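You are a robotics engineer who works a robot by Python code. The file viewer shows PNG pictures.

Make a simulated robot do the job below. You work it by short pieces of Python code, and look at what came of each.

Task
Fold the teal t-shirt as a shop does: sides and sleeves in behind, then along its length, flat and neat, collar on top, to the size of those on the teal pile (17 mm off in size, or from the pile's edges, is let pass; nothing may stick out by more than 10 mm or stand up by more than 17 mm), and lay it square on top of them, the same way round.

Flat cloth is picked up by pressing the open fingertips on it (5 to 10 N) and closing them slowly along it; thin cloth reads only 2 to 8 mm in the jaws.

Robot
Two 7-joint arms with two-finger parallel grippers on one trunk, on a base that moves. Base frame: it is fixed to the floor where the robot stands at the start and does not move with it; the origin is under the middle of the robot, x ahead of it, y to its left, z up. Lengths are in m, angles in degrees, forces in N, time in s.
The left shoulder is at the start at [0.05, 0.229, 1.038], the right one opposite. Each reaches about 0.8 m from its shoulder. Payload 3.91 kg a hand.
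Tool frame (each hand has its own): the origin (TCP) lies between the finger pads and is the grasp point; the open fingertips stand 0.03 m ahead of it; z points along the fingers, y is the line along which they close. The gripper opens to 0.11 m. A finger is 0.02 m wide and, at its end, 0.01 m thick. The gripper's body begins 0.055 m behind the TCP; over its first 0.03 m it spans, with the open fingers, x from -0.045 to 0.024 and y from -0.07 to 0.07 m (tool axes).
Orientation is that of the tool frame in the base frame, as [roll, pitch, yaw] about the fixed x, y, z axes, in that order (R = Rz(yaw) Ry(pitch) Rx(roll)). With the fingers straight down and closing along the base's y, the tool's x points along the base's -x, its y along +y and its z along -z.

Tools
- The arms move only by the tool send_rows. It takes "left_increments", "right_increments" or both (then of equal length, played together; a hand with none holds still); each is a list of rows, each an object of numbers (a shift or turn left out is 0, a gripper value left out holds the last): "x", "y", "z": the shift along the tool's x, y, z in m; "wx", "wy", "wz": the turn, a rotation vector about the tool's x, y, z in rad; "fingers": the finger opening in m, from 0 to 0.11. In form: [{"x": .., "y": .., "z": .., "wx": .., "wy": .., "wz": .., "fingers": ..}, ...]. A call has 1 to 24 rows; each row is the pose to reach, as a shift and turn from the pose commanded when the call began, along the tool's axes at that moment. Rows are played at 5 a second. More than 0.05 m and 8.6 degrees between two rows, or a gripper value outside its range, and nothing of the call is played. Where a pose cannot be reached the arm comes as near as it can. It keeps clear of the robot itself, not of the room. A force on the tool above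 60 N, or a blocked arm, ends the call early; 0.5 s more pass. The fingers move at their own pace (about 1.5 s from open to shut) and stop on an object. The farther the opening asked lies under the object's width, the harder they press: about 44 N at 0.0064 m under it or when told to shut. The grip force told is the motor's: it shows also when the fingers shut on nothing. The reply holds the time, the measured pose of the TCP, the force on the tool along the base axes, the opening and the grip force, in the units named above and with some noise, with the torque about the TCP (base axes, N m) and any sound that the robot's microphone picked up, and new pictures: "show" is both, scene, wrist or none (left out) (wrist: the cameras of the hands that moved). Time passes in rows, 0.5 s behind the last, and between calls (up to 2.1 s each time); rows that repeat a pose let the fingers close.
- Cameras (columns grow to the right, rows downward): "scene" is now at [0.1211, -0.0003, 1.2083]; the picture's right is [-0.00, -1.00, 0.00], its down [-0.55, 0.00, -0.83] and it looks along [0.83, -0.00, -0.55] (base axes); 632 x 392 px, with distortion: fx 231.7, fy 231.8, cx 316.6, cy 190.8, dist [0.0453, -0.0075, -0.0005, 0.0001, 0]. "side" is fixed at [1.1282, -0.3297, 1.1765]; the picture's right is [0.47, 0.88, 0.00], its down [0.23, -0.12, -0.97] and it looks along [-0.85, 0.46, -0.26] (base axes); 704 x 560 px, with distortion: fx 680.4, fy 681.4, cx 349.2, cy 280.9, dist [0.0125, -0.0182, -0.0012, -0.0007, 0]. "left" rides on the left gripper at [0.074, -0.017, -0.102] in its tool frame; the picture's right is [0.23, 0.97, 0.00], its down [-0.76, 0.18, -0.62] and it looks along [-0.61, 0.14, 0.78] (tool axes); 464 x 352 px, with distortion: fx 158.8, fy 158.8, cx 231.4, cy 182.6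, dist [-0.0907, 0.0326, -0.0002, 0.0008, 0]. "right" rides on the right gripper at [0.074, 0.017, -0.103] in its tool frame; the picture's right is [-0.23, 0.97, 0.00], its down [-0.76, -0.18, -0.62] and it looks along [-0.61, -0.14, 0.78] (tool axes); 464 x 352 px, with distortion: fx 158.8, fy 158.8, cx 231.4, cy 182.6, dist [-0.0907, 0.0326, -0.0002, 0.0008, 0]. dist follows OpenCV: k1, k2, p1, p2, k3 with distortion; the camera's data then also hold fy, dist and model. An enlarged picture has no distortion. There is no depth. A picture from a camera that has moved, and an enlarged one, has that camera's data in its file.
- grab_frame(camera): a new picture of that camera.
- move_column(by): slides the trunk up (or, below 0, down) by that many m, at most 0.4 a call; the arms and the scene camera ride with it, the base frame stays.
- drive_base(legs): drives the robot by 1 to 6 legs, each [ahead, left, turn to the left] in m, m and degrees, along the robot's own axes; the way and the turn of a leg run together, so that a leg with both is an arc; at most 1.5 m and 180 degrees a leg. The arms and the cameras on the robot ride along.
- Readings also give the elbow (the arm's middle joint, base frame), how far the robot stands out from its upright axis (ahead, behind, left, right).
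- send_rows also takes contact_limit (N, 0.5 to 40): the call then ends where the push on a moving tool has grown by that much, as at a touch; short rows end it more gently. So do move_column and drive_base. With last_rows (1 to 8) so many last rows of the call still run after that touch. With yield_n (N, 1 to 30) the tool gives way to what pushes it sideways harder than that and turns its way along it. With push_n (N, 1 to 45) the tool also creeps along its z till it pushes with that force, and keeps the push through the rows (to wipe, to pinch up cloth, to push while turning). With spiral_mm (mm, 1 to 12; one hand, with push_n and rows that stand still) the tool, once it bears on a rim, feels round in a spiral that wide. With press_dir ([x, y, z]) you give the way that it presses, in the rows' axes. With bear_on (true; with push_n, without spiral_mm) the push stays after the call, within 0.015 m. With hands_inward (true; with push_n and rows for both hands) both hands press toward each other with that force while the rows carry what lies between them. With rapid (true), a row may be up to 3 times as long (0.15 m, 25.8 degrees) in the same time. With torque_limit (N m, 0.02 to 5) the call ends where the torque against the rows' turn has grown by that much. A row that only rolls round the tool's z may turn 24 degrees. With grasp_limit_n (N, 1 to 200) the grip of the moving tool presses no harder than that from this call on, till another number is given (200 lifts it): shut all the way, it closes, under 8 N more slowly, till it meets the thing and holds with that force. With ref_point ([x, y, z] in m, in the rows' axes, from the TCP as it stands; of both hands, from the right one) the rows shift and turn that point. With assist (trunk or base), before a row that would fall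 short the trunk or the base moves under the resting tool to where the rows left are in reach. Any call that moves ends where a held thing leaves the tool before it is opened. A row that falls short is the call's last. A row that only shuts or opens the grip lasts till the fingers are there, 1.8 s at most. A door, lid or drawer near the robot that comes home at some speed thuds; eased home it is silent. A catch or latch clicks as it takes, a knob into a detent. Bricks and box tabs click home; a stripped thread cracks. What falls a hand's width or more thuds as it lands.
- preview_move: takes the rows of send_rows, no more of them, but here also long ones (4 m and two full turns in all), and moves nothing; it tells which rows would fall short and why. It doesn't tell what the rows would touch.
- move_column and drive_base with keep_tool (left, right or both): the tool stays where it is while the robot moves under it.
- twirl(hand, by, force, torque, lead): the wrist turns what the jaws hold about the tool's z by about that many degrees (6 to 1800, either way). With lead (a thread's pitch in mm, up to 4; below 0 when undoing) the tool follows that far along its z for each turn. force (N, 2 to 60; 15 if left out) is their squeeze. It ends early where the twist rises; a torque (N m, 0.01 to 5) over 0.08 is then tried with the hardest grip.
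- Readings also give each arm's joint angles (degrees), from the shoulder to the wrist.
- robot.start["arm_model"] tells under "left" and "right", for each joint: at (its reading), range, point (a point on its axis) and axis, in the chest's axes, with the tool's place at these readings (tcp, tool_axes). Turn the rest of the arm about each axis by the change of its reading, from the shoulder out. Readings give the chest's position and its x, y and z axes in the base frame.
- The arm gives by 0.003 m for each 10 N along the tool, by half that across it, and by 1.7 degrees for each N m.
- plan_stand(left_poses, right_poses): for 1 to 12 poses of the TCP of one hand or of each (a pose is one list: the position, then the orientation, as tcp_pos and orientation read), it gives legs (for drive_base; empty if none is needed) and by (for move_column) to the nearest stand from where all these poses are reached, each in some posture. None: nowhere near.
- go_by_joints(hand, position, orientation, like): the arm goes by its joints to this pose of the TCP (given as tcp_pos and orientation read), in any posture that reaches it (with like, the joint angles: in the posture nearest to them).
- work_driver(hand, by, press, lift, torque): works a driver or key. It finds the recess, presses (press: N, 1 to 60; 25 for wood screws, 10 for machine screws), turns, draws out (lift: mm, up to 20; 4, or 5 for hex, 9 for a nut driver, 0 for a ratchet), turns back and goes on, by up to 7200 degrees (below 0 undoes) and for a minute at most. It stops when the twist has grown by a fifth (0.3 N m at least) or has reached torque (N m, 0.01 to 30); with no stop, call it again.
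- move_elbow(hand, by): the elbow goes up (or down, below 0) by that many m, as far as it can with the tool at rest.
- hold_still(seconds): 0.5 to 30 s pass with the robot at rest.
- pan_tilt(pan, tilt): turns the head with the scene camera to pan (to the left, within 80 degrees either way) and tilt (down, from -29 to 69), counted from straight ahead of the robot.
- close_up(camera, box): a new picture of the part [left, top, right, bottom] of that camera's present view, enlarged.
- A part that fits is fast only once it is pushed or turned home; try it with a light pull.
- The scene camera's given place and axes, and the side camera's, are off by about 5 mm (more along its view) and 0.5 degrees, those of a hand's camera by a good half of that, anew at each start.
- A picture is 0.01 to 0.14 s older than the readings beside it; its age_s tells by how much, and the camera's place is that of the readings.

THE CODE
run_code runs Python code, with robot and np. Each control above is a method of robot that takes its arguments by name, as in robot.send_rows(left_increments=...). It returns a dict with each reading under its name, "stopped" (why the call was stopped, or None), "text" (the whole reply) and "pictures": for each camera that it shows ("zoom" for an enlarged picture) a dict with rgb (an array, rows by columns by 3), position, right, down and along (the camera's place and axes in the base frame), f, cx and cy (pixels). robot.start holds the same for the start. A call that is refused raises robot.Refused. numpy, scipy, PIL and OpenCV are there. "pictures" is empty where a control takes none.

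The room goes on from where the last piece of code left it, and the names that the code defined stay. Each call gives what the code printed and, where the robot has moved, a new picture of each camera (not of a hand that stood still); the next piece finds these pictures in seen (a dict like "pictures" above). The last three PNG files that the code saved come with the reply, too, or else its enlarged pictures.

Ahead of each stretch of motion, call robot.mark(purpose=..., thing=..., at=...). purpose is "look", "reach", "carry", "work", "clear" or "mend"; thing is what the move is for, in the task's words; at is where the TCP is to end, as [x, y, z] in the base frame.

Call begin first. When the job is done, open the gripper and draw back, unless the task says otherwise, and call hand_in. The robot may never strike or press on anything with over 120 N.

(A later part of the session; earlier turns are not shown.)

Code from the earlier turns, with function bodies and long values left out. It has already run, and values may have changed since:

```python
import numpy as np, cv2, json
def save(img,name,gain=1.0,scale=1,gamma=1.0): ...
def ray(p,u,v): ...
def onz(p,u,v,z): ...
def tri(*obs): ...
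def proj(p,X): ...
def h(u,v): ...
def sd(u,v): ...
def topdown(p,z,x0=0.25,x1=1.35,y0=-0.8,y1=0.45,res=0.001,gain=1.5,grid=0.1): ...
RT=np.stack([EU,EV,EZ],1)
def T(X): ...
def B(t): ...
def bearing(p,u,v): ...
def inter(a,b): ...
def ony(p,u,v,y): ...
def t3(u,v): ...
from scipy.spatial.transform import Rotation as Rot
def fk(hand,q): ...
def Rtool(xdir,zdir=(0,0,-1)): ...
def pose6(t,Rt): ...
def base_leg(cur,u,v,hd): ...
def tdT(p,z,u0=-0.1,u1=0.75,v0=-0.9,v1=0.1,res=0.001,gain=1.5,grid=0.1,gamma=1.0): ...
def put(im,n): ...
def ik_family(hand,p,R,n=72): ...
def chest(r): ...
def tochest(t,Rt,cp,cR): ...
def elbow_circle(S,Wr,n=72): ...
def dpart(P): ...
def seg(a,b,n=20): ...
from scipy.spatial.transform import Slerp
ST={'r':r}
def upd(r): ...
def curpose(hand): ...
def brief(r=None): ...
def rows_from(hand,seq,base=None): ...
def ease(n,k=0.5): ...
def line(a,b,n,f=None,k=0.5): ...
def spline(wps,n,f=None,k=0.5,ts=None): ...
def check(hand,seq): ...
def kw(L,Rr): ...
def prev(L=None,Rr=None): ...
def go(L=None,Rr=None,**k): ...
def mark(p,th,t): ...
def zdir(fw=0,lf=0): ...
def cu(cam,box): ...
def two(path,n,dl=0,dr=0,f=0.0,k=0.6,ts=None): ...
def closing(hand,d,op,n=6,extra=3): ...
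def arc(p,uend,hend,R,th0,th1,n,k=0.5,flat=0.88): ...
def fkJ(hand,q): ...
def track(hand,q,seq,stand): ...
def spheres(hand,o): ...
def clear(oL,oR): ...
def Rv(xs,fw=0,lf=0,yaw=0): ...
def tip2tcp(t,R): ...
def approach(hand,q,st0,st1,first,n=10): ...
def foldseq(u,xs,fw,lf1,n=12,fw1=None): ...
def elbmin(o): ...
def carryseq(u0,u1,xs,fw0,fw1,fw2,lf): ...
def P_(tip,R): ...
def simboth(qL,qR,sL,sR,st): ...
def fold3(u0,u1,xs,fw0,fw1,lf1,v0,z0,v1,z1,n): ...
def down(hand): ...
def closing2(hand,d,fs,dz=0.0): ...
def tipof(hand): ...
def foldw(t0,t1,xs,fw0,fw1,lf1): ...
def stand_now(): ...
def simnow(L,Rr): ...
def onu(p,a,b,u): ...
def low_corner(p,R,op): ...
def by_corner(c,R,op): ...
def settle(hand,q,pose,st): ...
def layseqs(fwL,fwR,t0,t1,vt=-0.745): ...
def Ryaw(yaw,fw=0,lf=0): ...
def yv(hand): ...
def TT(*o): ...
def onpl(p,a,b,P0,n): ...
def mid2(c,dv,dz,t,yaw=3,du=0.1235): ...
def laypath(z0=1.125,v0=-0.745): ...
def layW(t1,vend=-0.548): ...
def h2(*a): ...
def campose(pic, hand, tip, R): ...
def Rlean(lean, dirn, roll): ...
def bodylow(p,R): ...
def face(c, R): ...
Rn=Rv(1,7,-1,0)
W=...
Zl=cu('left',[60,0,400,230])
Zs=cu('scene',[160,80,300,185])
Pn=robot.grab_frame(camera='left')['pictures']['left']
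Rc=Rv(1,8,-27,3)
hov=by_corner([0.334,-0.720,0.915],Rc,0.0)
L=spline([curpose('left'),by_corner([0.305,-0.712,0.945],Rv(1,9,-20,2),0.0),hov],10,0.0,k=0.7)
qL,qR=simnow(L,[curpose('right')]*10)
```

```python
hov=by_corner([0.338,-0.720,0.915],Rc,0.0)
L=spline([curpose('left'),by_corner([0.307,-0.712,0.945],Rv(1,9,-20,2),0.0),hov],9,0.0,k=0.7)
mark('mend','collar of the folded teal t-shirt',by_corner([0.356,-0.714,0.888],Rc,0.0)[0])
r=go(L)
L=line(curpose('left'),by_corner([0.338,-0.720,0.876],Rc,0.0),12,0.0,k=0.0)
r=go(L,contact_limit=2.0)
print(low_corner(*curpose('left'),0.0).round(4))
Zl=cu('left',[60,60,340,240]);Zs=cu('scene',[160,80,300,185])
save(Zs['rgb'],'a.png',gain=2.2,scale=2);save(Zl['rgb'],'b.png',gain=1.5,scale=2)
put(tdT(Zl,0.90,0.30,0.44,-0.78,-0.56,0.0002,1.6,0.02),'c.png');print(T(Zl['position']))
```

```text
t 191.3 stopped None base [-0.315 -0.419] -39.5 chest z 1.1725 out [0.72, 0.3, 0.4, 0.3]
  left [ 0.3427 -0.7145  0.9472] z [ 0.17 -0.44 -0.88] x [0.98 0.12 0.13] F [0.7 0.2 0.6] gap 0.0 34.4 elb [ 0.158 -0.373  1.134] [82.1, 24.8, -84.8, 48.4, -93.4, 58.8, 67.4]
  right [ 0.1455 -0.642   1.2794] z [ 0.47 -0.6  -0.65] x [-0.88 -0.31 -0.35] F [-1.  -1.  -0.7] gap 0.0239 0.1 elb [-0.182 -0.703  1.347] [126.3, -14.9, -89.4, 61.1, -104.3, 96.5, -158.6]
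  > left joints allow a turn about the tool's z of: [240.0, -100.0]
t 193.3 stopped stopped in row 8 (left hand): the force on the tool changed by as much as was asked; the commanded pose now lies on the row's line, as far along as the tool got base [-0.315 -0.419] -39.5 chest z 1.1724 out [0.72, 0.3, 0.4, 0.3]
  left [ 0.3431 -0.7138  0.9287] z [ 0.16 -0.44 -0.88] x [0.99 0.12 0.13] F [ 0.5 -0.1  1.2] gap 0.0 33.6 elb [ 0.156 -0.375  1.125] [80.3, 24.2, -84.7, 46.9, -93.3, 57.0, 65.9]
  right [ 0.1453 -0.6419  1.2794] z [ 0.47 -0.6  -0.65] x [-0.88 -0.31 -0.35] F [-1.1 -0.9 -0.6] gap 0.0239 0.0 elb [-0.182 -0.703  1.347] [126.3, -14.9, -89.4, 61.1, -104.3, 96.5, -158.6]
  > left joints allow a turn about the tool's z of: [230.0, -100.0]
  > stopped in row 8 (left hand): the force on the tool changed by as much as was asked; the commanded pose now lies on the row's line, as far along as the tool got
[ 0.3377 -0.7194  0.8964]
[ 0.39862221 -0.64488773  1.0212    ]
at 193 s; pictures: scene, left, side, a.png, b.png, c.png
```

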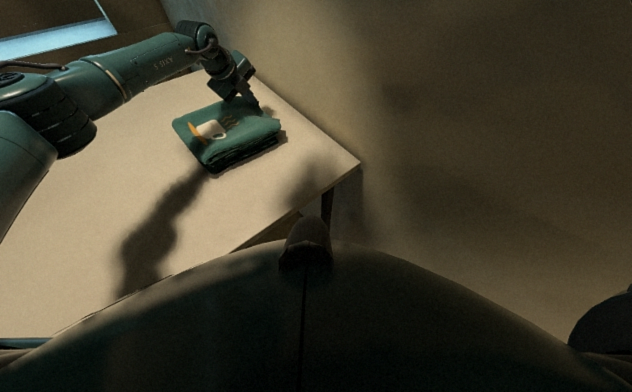

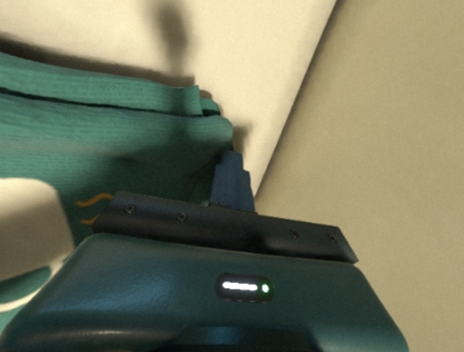

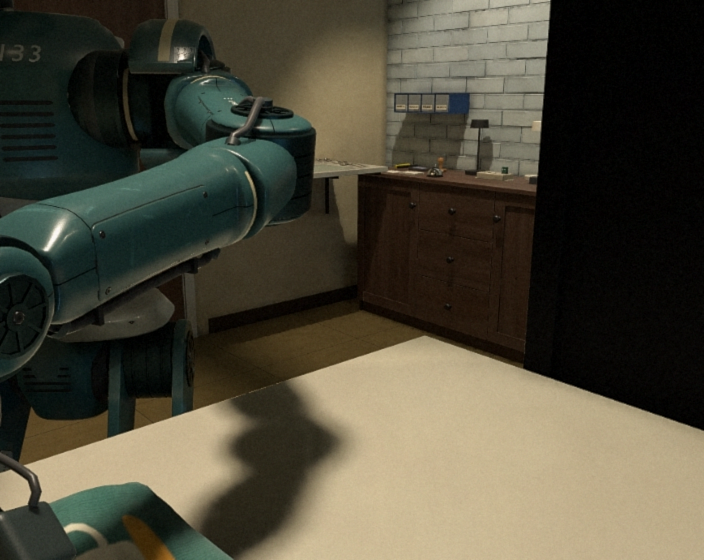

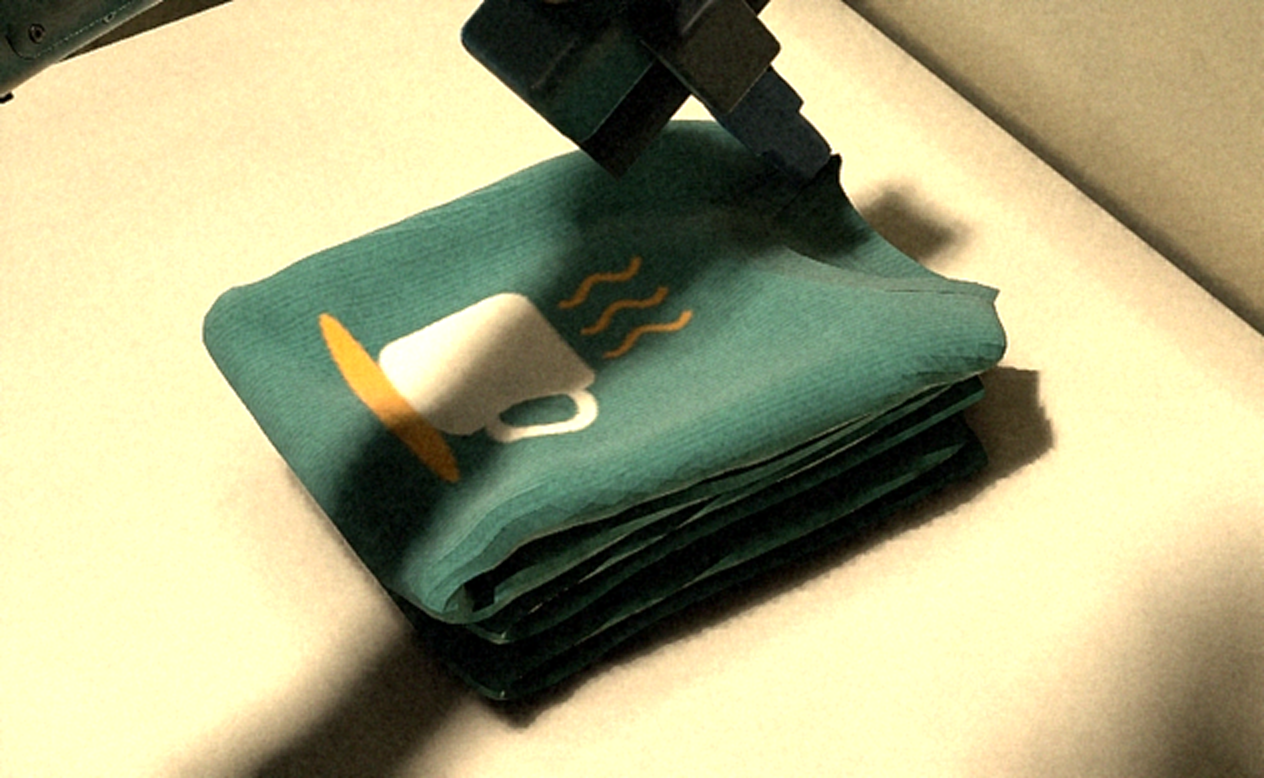

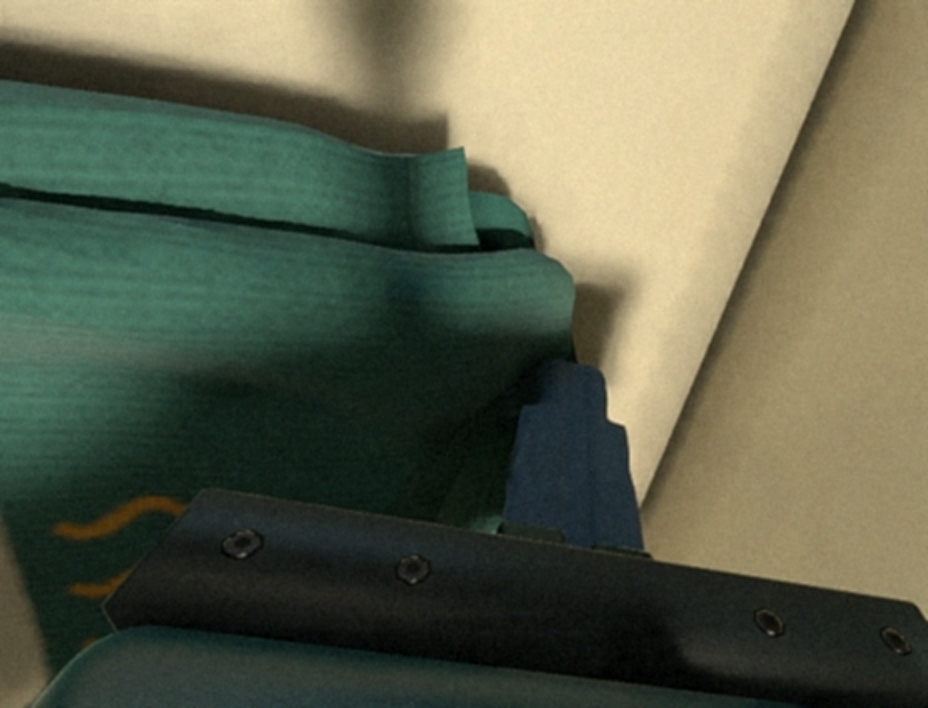

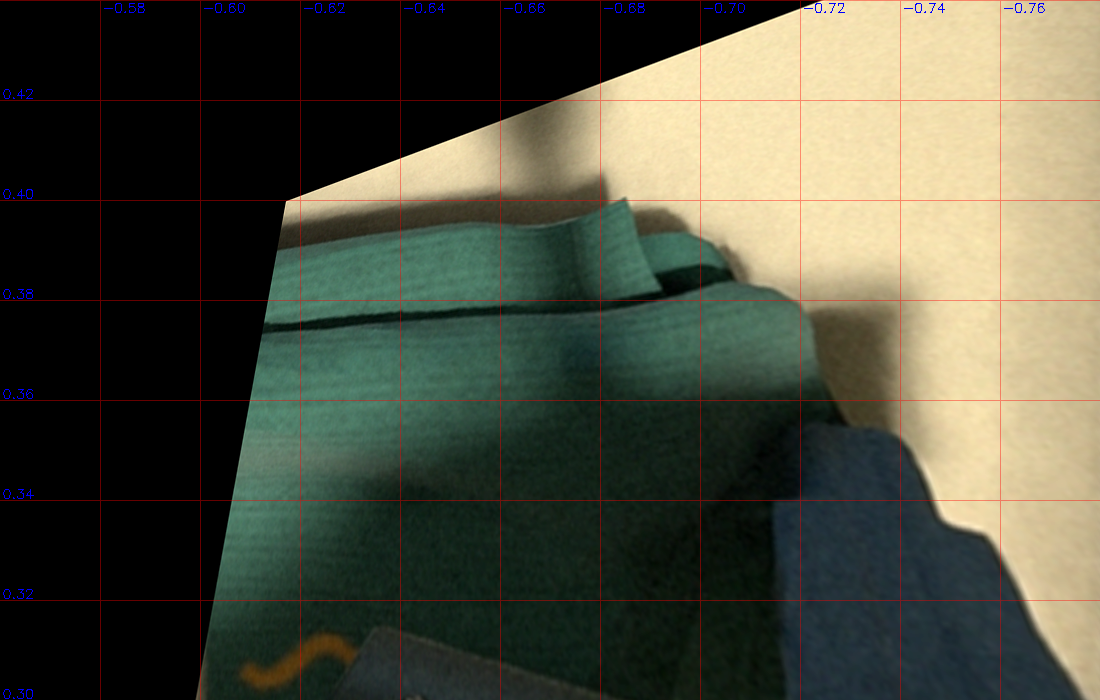

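```python
p,R=curpose('left')
L=[(p,R,0.0)]*4+line((p,R),(p+[0.017,0.005,0],R),9,0.0,k=0.3)
r=go(L,push_n=3.5,press_dir=down('left'))
print(low_corner(*curpose('left'),0.0).round(4))
Zl=cu('left',[60,60,340,240]);Zs=cu('scene',[160,80,300,185])
save(Zs['rgb'],'a.png',gain=2.2,scale=2);save(Zl['rgb'],'b.png',gain=1.5,scale=2)
put(tdT(Zl,0.90,0.30,0.44,-0.78,-0.56,0.0002,1.6,0.02),'c.png');print(T(Zl['position']))
```

```text
t 196.3 stopped None base [-0.315 -0.419] -39.5 chest z 1.1725 out [0.73, 0.3, 0.39, 0.3]
  left [ 0.3596 -0.7097  0.9282] z [ 0.16 -0.44 -0.88] x [0.99 0.12 0.13] F [-1.4 -0.3  3.5] gap 0.0 33.9 elb [ 0.153 -0.383  1.124] [80.1, 22.5, -83.3, 40.7, -91.3, 57.4, 60.3]
  right [ 0.145  -0.6418  1.2796] z [ 0.47 -0.6  -0.65] x [-0.88 -0.31 -0.35] F [-1.1 -1.1 -0.5] gap 0.0239 0.1 elb [-0.182 -0.703  1.347] [126.3, -14.9, -89.4, 61.1, -104.3, 96.5, -158.6]
  > left joints allow a turn about the tool's z of: [230.0, -110.0]
[ 0.3542 -0.7153  0.896 ]
[ 0.41506008 -0.64056954  1.0206    ]
at 196 s; pictures: scene, left, side, a.png, b.png, c.png
```

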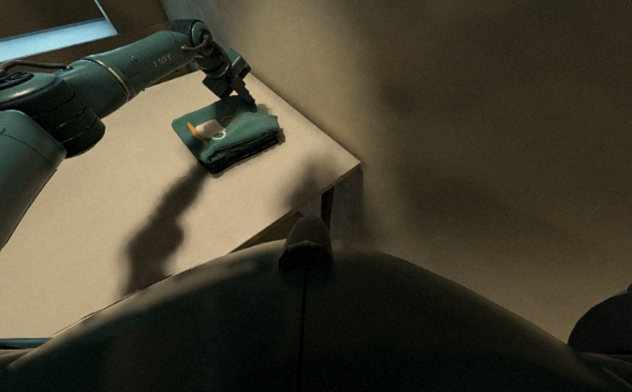

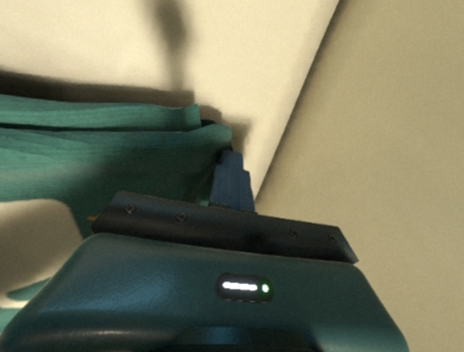

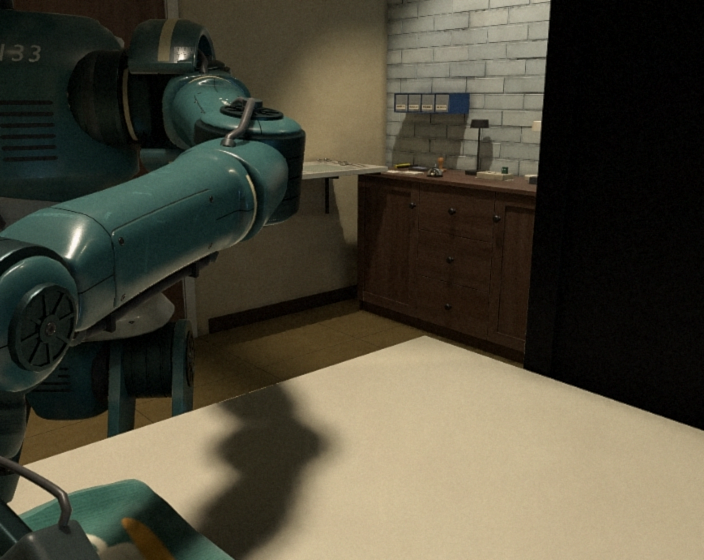

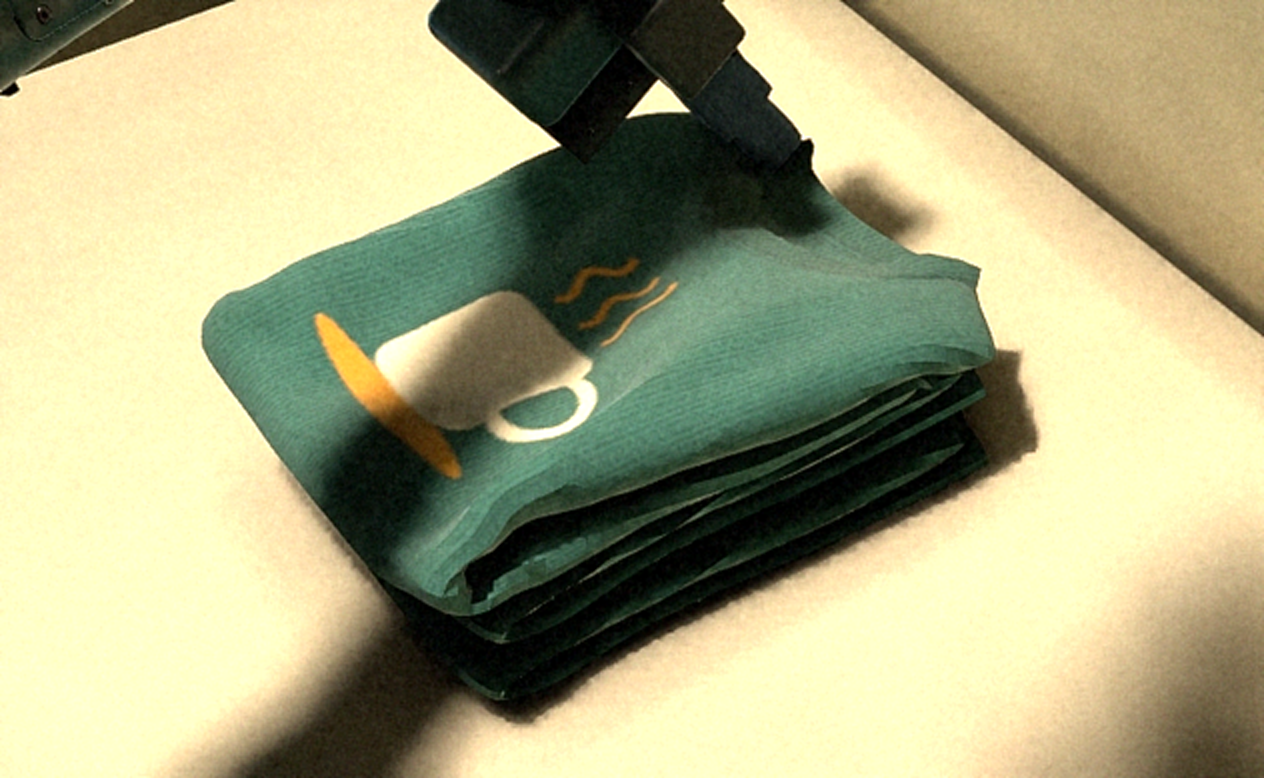

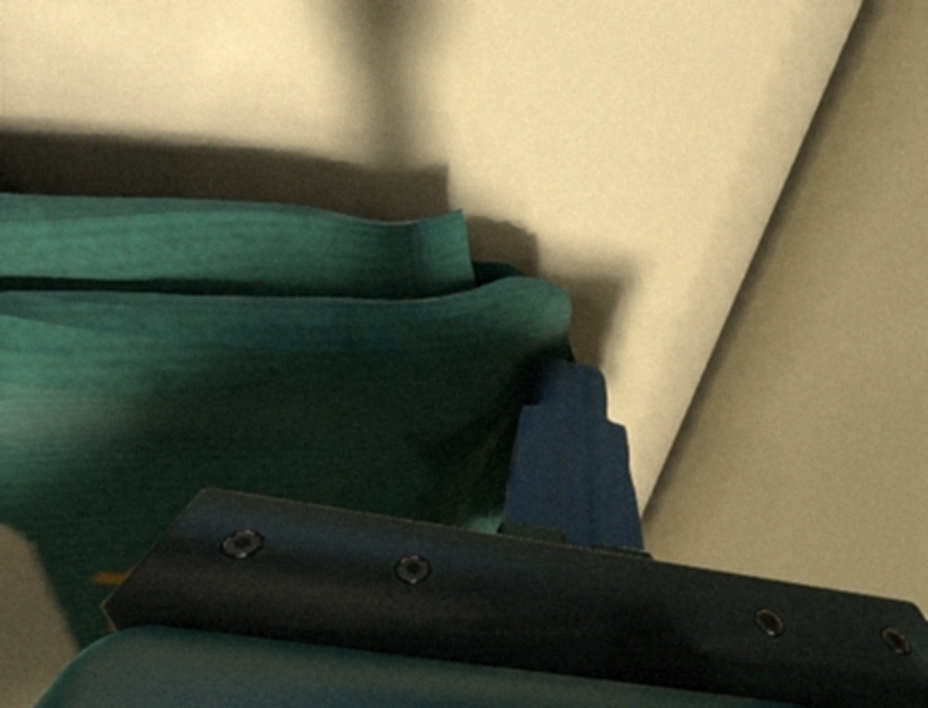

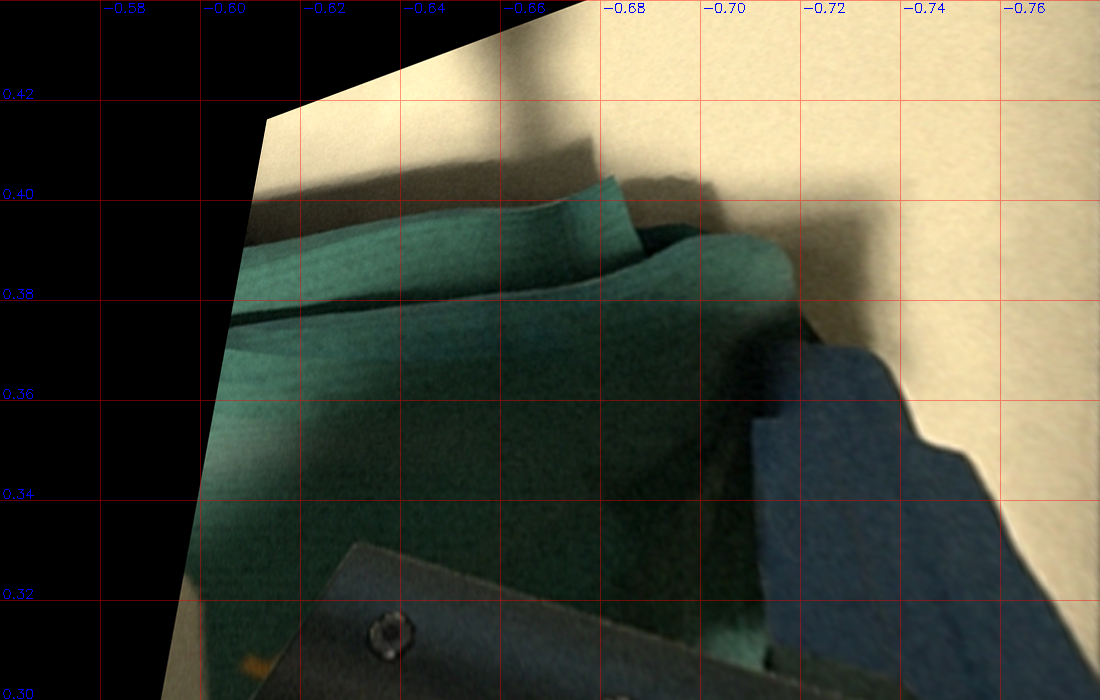

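```python
def Ru(xs,lf=0,yaw=0,fw=0):
    # closing along u, camera toward xs*v
    return Rot.from_euler('z',yaw,degrees=True).as_matrix()@Rot.from_euler('x',lf,degrees=True).as_matrix()@Rot.from_euler('y',-fw,degrees=True).as_matrix()@Rtool([0,xs,0])
p,R=curpose('left')
for xs in (-1,1):
    hov=P_([0.290,-0.535,0.96],Ru(xs,-12,3))
    L=spline([(p,R),(p+[0,0,0.025],R),P_([0.33,-0.64,0.975],Slerp([0,1],Rot.from_matrix([R,hov[1]]))(0.45).as_matrix()),hov],20,0.0,k=0.4,ts=[0,0.18,0.55,1])
    qL,qR=simnow(L,[curpose('right')]*20);print(check('left',L))
    _=simboth(qL,qR,[P_([0.29,-0.515,0.90],Ru(xs,-12,8)),P_([0.295,-0.60,0.95],Ru(xs,-12,3)),P_([0.30,-0.695,0.90],Ru(xs,-15,3))],[curpose('right')]*3,stand_now())
```

```text
err 0.0 0.0 {'arms': 0.147, 'part': 0.152, 'wall': 0.074, 'table': 0.062, 'chest': 0.105}
  qL [ 87.  55. -85.  86. -89.  81. -17.] elb [ 0.17 -0.21  1.16]  qR [ 126.  -15.  -89.   61. -104.   96. -159.] elb [-0.18 -0.7   1.35]
(np.float64(0.0206), np.float64(6.9))
err 0.0 0.0 {'arms': 0.149, 'part': 0.134, 'wall': 0.074, 'table': 0.085, 'chest': 0.105}
  qL [ 82.  25. -85.  51. -91.  72. -22.] elb [ 0.16 -0.37  1.13]  qR [ 126.  -15.  -89.   61. -104.   96. -159.] elb [-0.18 -0.7   1.35]
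err 0.001 0.0 {'arms': 0.14, 'part': 0.152, 'wall': 0.074, 'table': 0.062, 'chest': 0.105}
  qL [ 88.  55. -86.  86. -88.  80. 163.] elb [ 0.17 -0.21  1.17]  qR [ 126.  -15.  -89.   61. -104.   96. -159.] elb [-0.18 -0.7   1.35]
(np.float64(0.0206), np.float64(6.7))
err 0.0 0.0 {'arms': 0.148, 'part': 0.135, 'wall': 0.074, 'table': 0.085, 'chest': 0.105}
  qL [ 83.  25. -87.  51. -90.  72. 158.] elb [ 0.16 -0.37  1.14]  qR [ 126.  -15.  -89.   61. -104.   96. -159.] elb [-0.18 -0.7   1.35]
at 196 s; pictures: none, as the robot has not moved
```

```python
hov=P_([0.290,-0.535,0.96],Ru(-1,-12,3))
L=spline([(p,R),(p+[0,0,0.025],R),P_([0.33,-0.64,0.975],Slerp([0,1],Rot.from_matrix([R,hov[1]]))(0.45).as_matrix()),hov],18,0.0,k=0.4,ts=[0,0.18,0.55,1])
L=[(a,b,0.0 if i<4 else 0.11) for i,(a,b,f) in enumerate(L)];print(check('left',L))
mark('mend','fold of the folded teal t-shirt',P_([0.29,-0.515,0.905],hov[1])[0])
r=go(L)
Zs=cu('scene',[160,80,300,185]);Pn=robot.grab_frame(camera='left')['pictures']['left'];Zd=cu('side',[0,440,280,560])
save(Zs['rgb'],'a.png',gain=2.2,scale=2);save(Zd['rgb'],'b.png',gain=1.6,scale=1)
put(tdT(Pn,0.91,0.16,0.44,-0.70,-0.46,0.0003,1.2,0.02),'c.png');print(T(Pn['position']))
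```

```text
(np.float64(0.0228), np.float64(7.7))
t 200.3 stopped None base [-0.315 -0.419] -39.5 chest z 1.1724 out [0.61, 0.3, 0.53, 0.3]
  left [ 0.2902 -0.5282  0.9871] z [ 0.01 -0.21 -0.98] x [ 0.05 -0.98  0.21] F [0.6 0.2 0.6] gap 0.11 0.0 elb [ 0.169 -0.213  1.16 ] [85.7, 55.0, -83.5, 86.1, -89.4, 81.1, -16.7]
  right [ 0.1456 -0.642   1.2793] z [ 0.47 -0.6  -0.65] x [-0.88 -0.31 -0.35] F [-1.1 -1.  -0.6] gap 0.0239 0.1 elb [-0.182 -0.703  1.347] [126.3, -14.9, -89.4, 61.1, -104.3, 96.5, -158.6]
  > left joints allow a turn about the tool's z of: [150.0, -190.0]
[ 0.31008921 -0.57796309  1.1037    ]
at 200 s; pictures: scene, left, side, a.png, b.png, c.png
```

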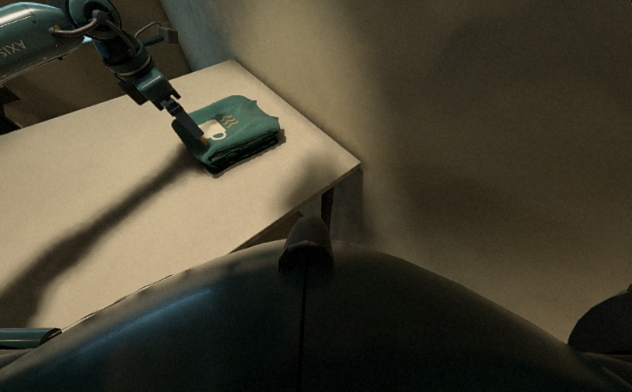

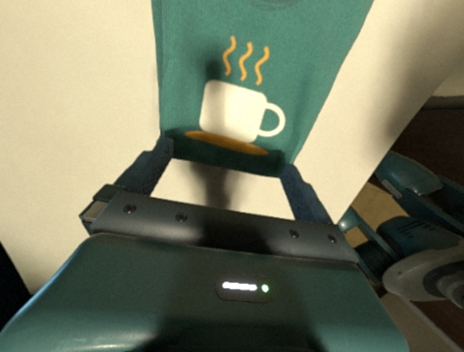

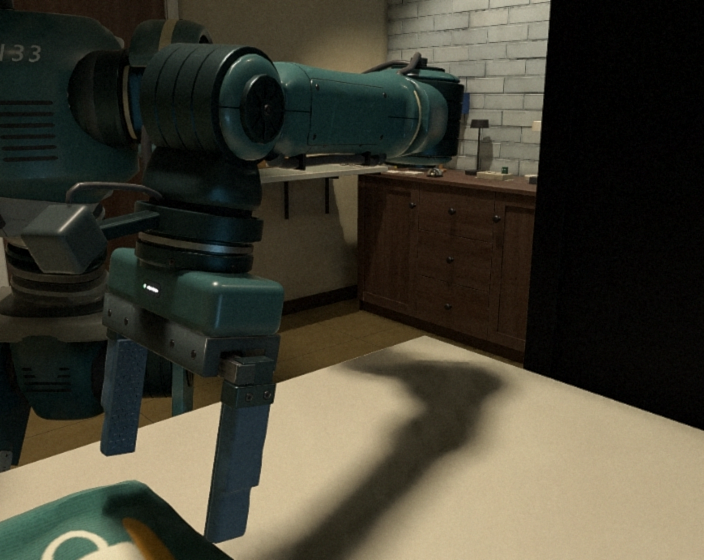

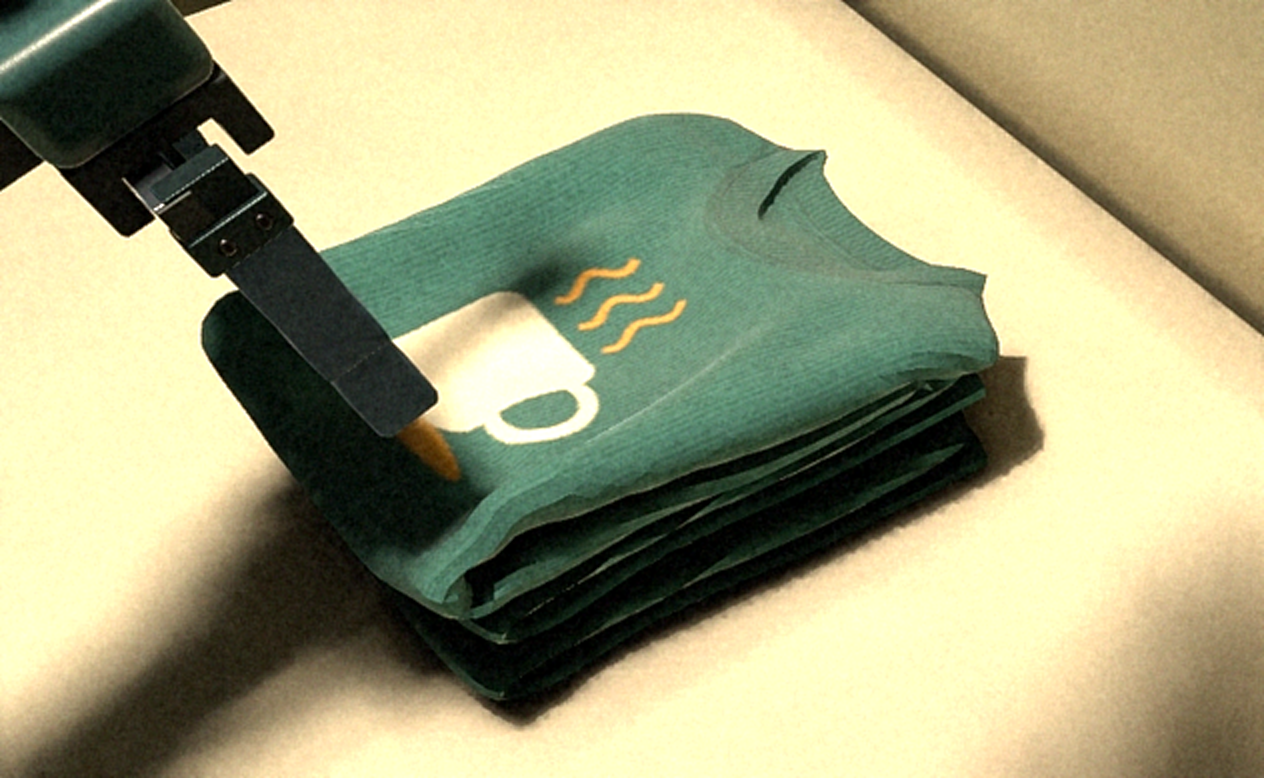

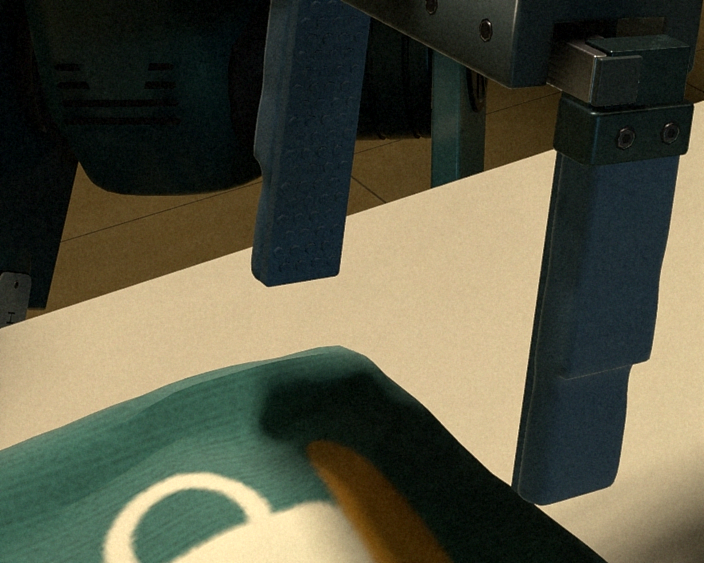

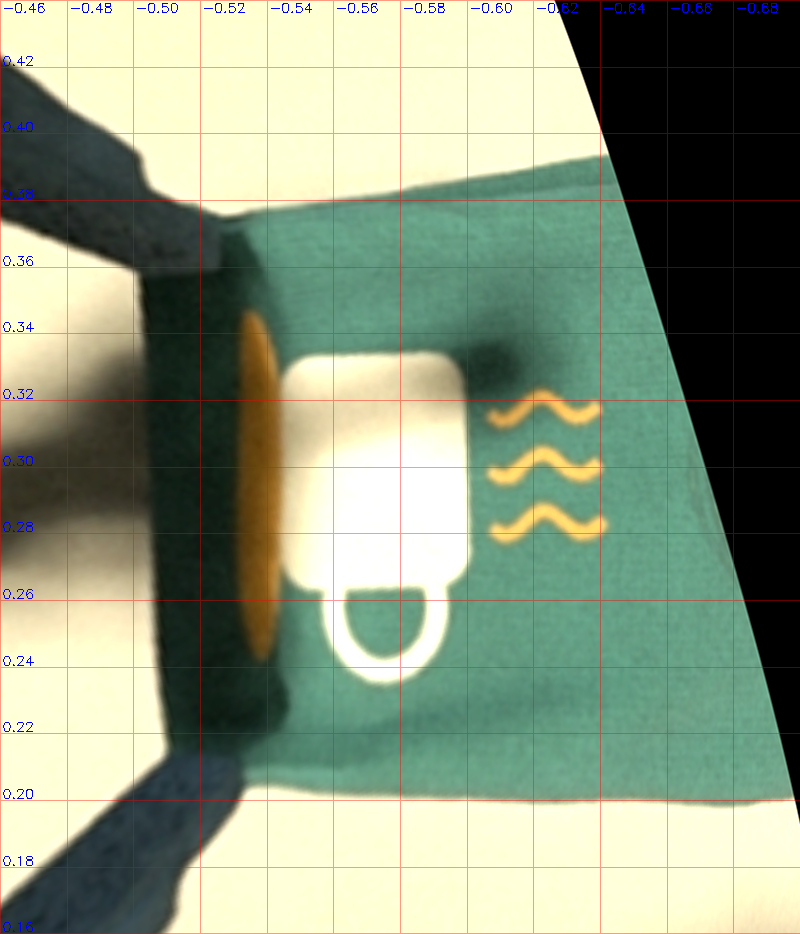

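```python
B0=dict(s=Zs,l=Pn)
f0=np.array(ST['r']['left_contact_force'])@RT;t0=np.array(ST['r']['left_wrist_torque'])@RT;print(f0,t0)
Rw=Ru(-1,-12,3)
L=spline([curpose('left'),P_([0.291,-0.543,0.935],Rw),P_([0.291,-0.544,0.899],Rw)],16,0.11,k=0.0)
r=go(L,contact_limit=2.0)
print(tipof('left'),(np.array(r['left_wrist_torque'])@RT-t0).round(3))
Zs=cu('scene',[160,80,300,185]);Pn=robot.grab_frame(camera='left')['pictures']['left'];Zd=cu('side',[0,440,280,560])
save(Zs['rgb'],'a.png',gain=2.2,scale=2);save(Zd['rgb'],'b.png',gain=1.6,scale=1)
put(tdT(Pn,0.91,0.16,0.44,-0.70,-0.46,0.0003,1.2,0.02),'c.png');print(T(Pn['position']))
```

```text
[0.55340135 0.18370341 0.6       ] [ 0.00551086  0.07049561 -0.01      ]
t 204.1 stopped stopped in row 16 (left hand): the force on the tool changed by as much as was asked; the commanded pose now lies on the row's line, as far along as the tool got base [-0.315 -0.419] -39.5 chest z 1.1724 out [0.62, 0.3, 0.53, 0.3]
  left [ 0.2906 -0.5376  0.9354] z [ 0.01 -0.21 -0.98] x [ 0.05 -0.98  0.21] F [0.5 0.3 2.3] gap 0.11 0.1 elb [ 0.17  -0.222  1.14 ] [80.4, 52.9, -84.9, 83.8, -92.1, 75.2, -16.9]
  right [ 0.1454 -0.6419  1.2793] z [ 0.47 -0.6  -0.65] x [-0.88 -0.31 -0.35] F [-1.3 -1.1 -0.7] gap 0.0239 0.1 elb [-0.182 -0.703  1.347] [126.3, -14.9, -89.4, 61.1, -104.3, 96.5, -158.6]
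  > left joints allow a turn about the tool's z of: [150.0, -190.0]
  > stopped in row 16 (left hand): the force on the tool changed by as much as was asked; the commanded pose now lies on the row's line, as far along as the tool got
[ 0.29099428 -0.54387008  0.90605562] [ 0.005 -0.022  0.01 ]
[ 0.31064149 -0.5874111   1.052     ]
at 204 s; pictures: scene, left, side, a.png, b.png, c.png
```

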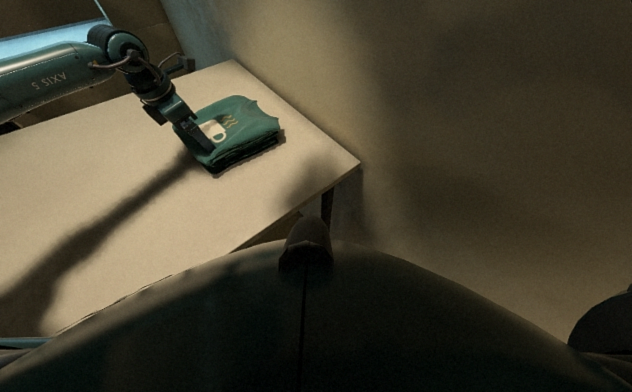

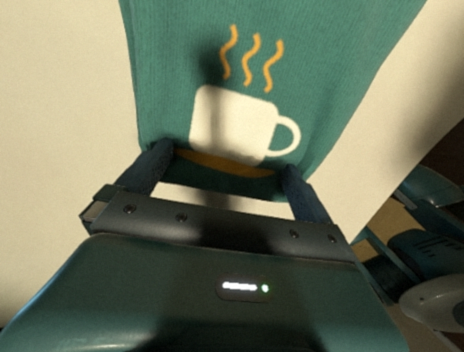

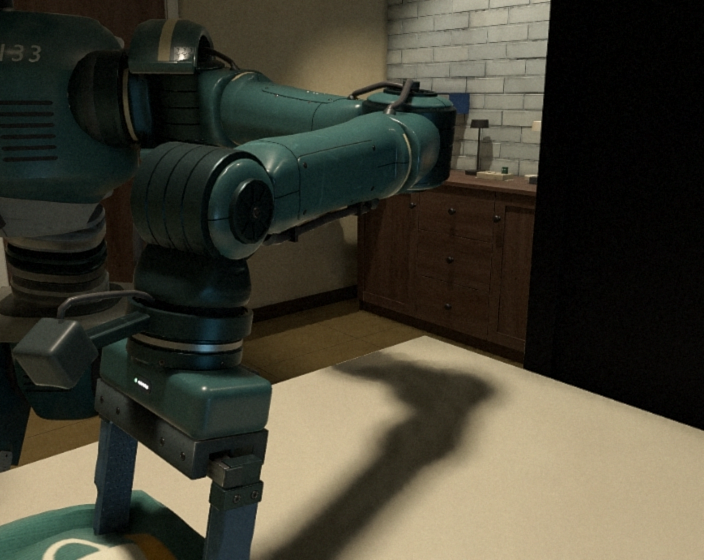

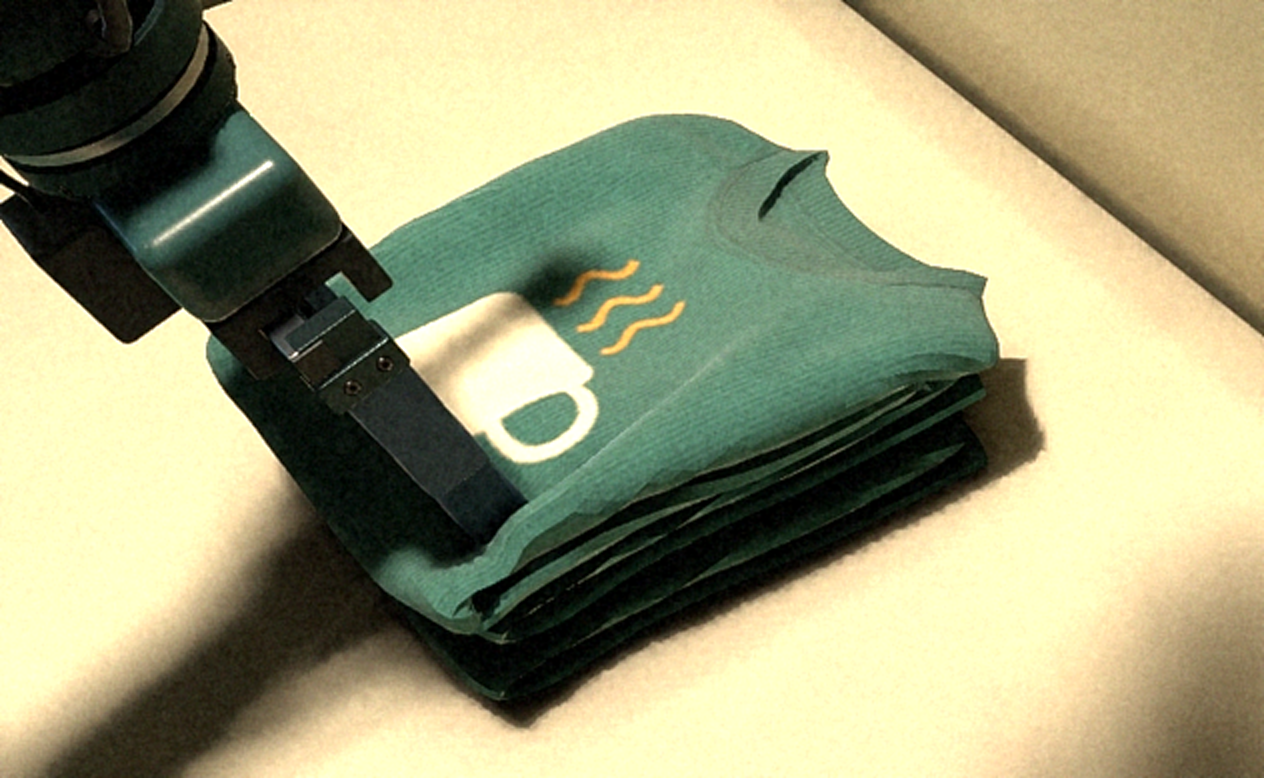

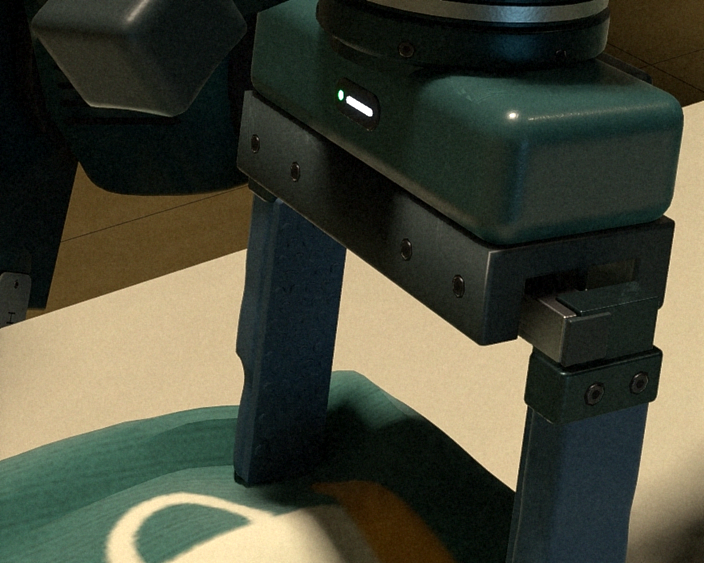

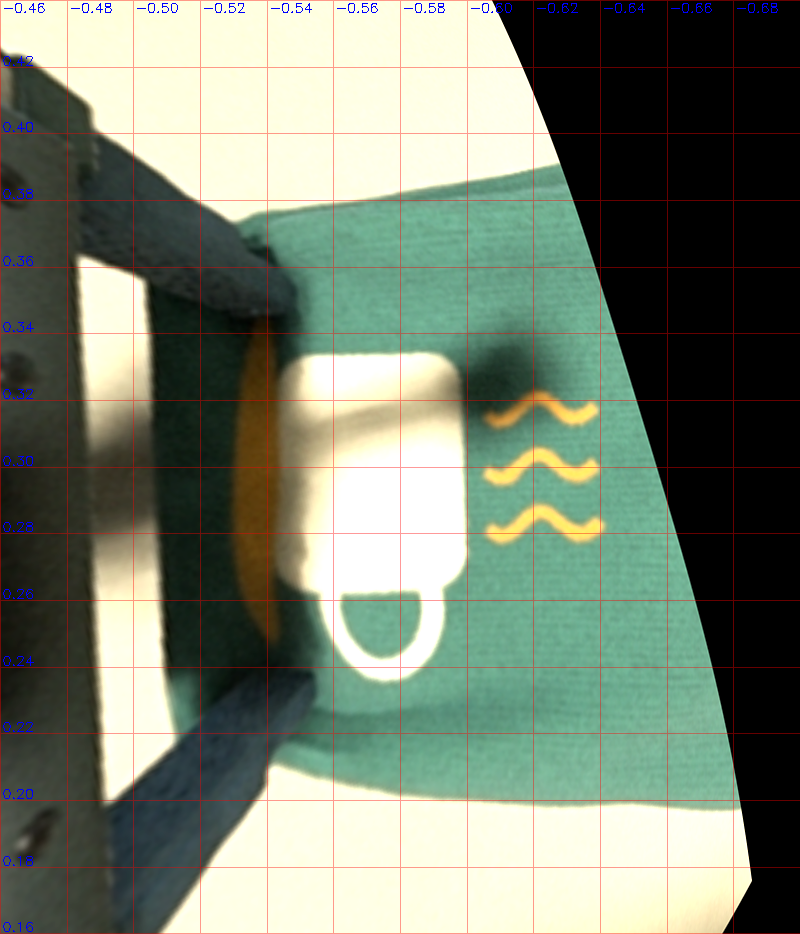

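```python
B1=dict(s=Zs,l=Pn,d=Zd)
tp=tipof('left')
L=line(curpose('left'),P_(tp+[0,0.010,-0.0005],Ru(-1,-12,5.5)),6,0.11,k=0.3)
r=go(L)
print(tipof('left'),(np.array(r['left_wrist_torque'])@RT-t0).round(3))
Zs=cu('scene',[160,80,300,185]);Pn=robot.grab_frame(camera='left')['pictures']['left'];Zd=cu('side',[0,440,280,560])
save(Zs['rgb'],'a.png',gain=2.2,scale=2);save(Zd['rgb'],'b.png',gain=1.6,scale=1)
put(np.hstack([tdT(B1['l'],0.91,0.18,0.42,-0.68,-0.48,0.0003,1.2,0.02),tdT(Pn,0.91,0.18,0.42,-0.68,-0.48,0.0003,1.2,0.02)]),'c.png');print(T(Pn['position']))
```

```text
t 205.6 stopped None base [-0.315 -0.419] -39.5 chest z 1.1725 out [0.61, 0.3, 0.53, 0.3]
  left [ 0.291  -0.5283  0.9349] z [ 0.01 -0.21 -0.98] x [ 0.1  -0.97  0.21] F [ 0.6 -1.2  2.4] gap 0.11 0.0 elb [ 0.168 -0.213  1.14 ] [80.0, 54.6, -84.7, 85.1, -92.1, 74.9, -14.8]
  right [ 0.1454 -0.642   1.2794] z [ 0.47 -0.6  -0.65] x [-0.88 -0.31 -0.35] F [-1.5 -1.1 -0.7] gap 0.0239 0.0 elb [-0.182 -0.703  1.347] [126.3, -14.9, -89.4, 61.1, -104.3, 96.5, -158.6]
  > left joints allow a turn about the tool's z of: [150.0, -180.0]
[ 0.29137361 -0.53462452  0.90557824] [-0.038 -0.032 -0.02 ]
[ 0.31396302 -0.57667716  1.0512    ]
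at 206 s; pictures: scene, left, side, a.png, b.png, c.png
```

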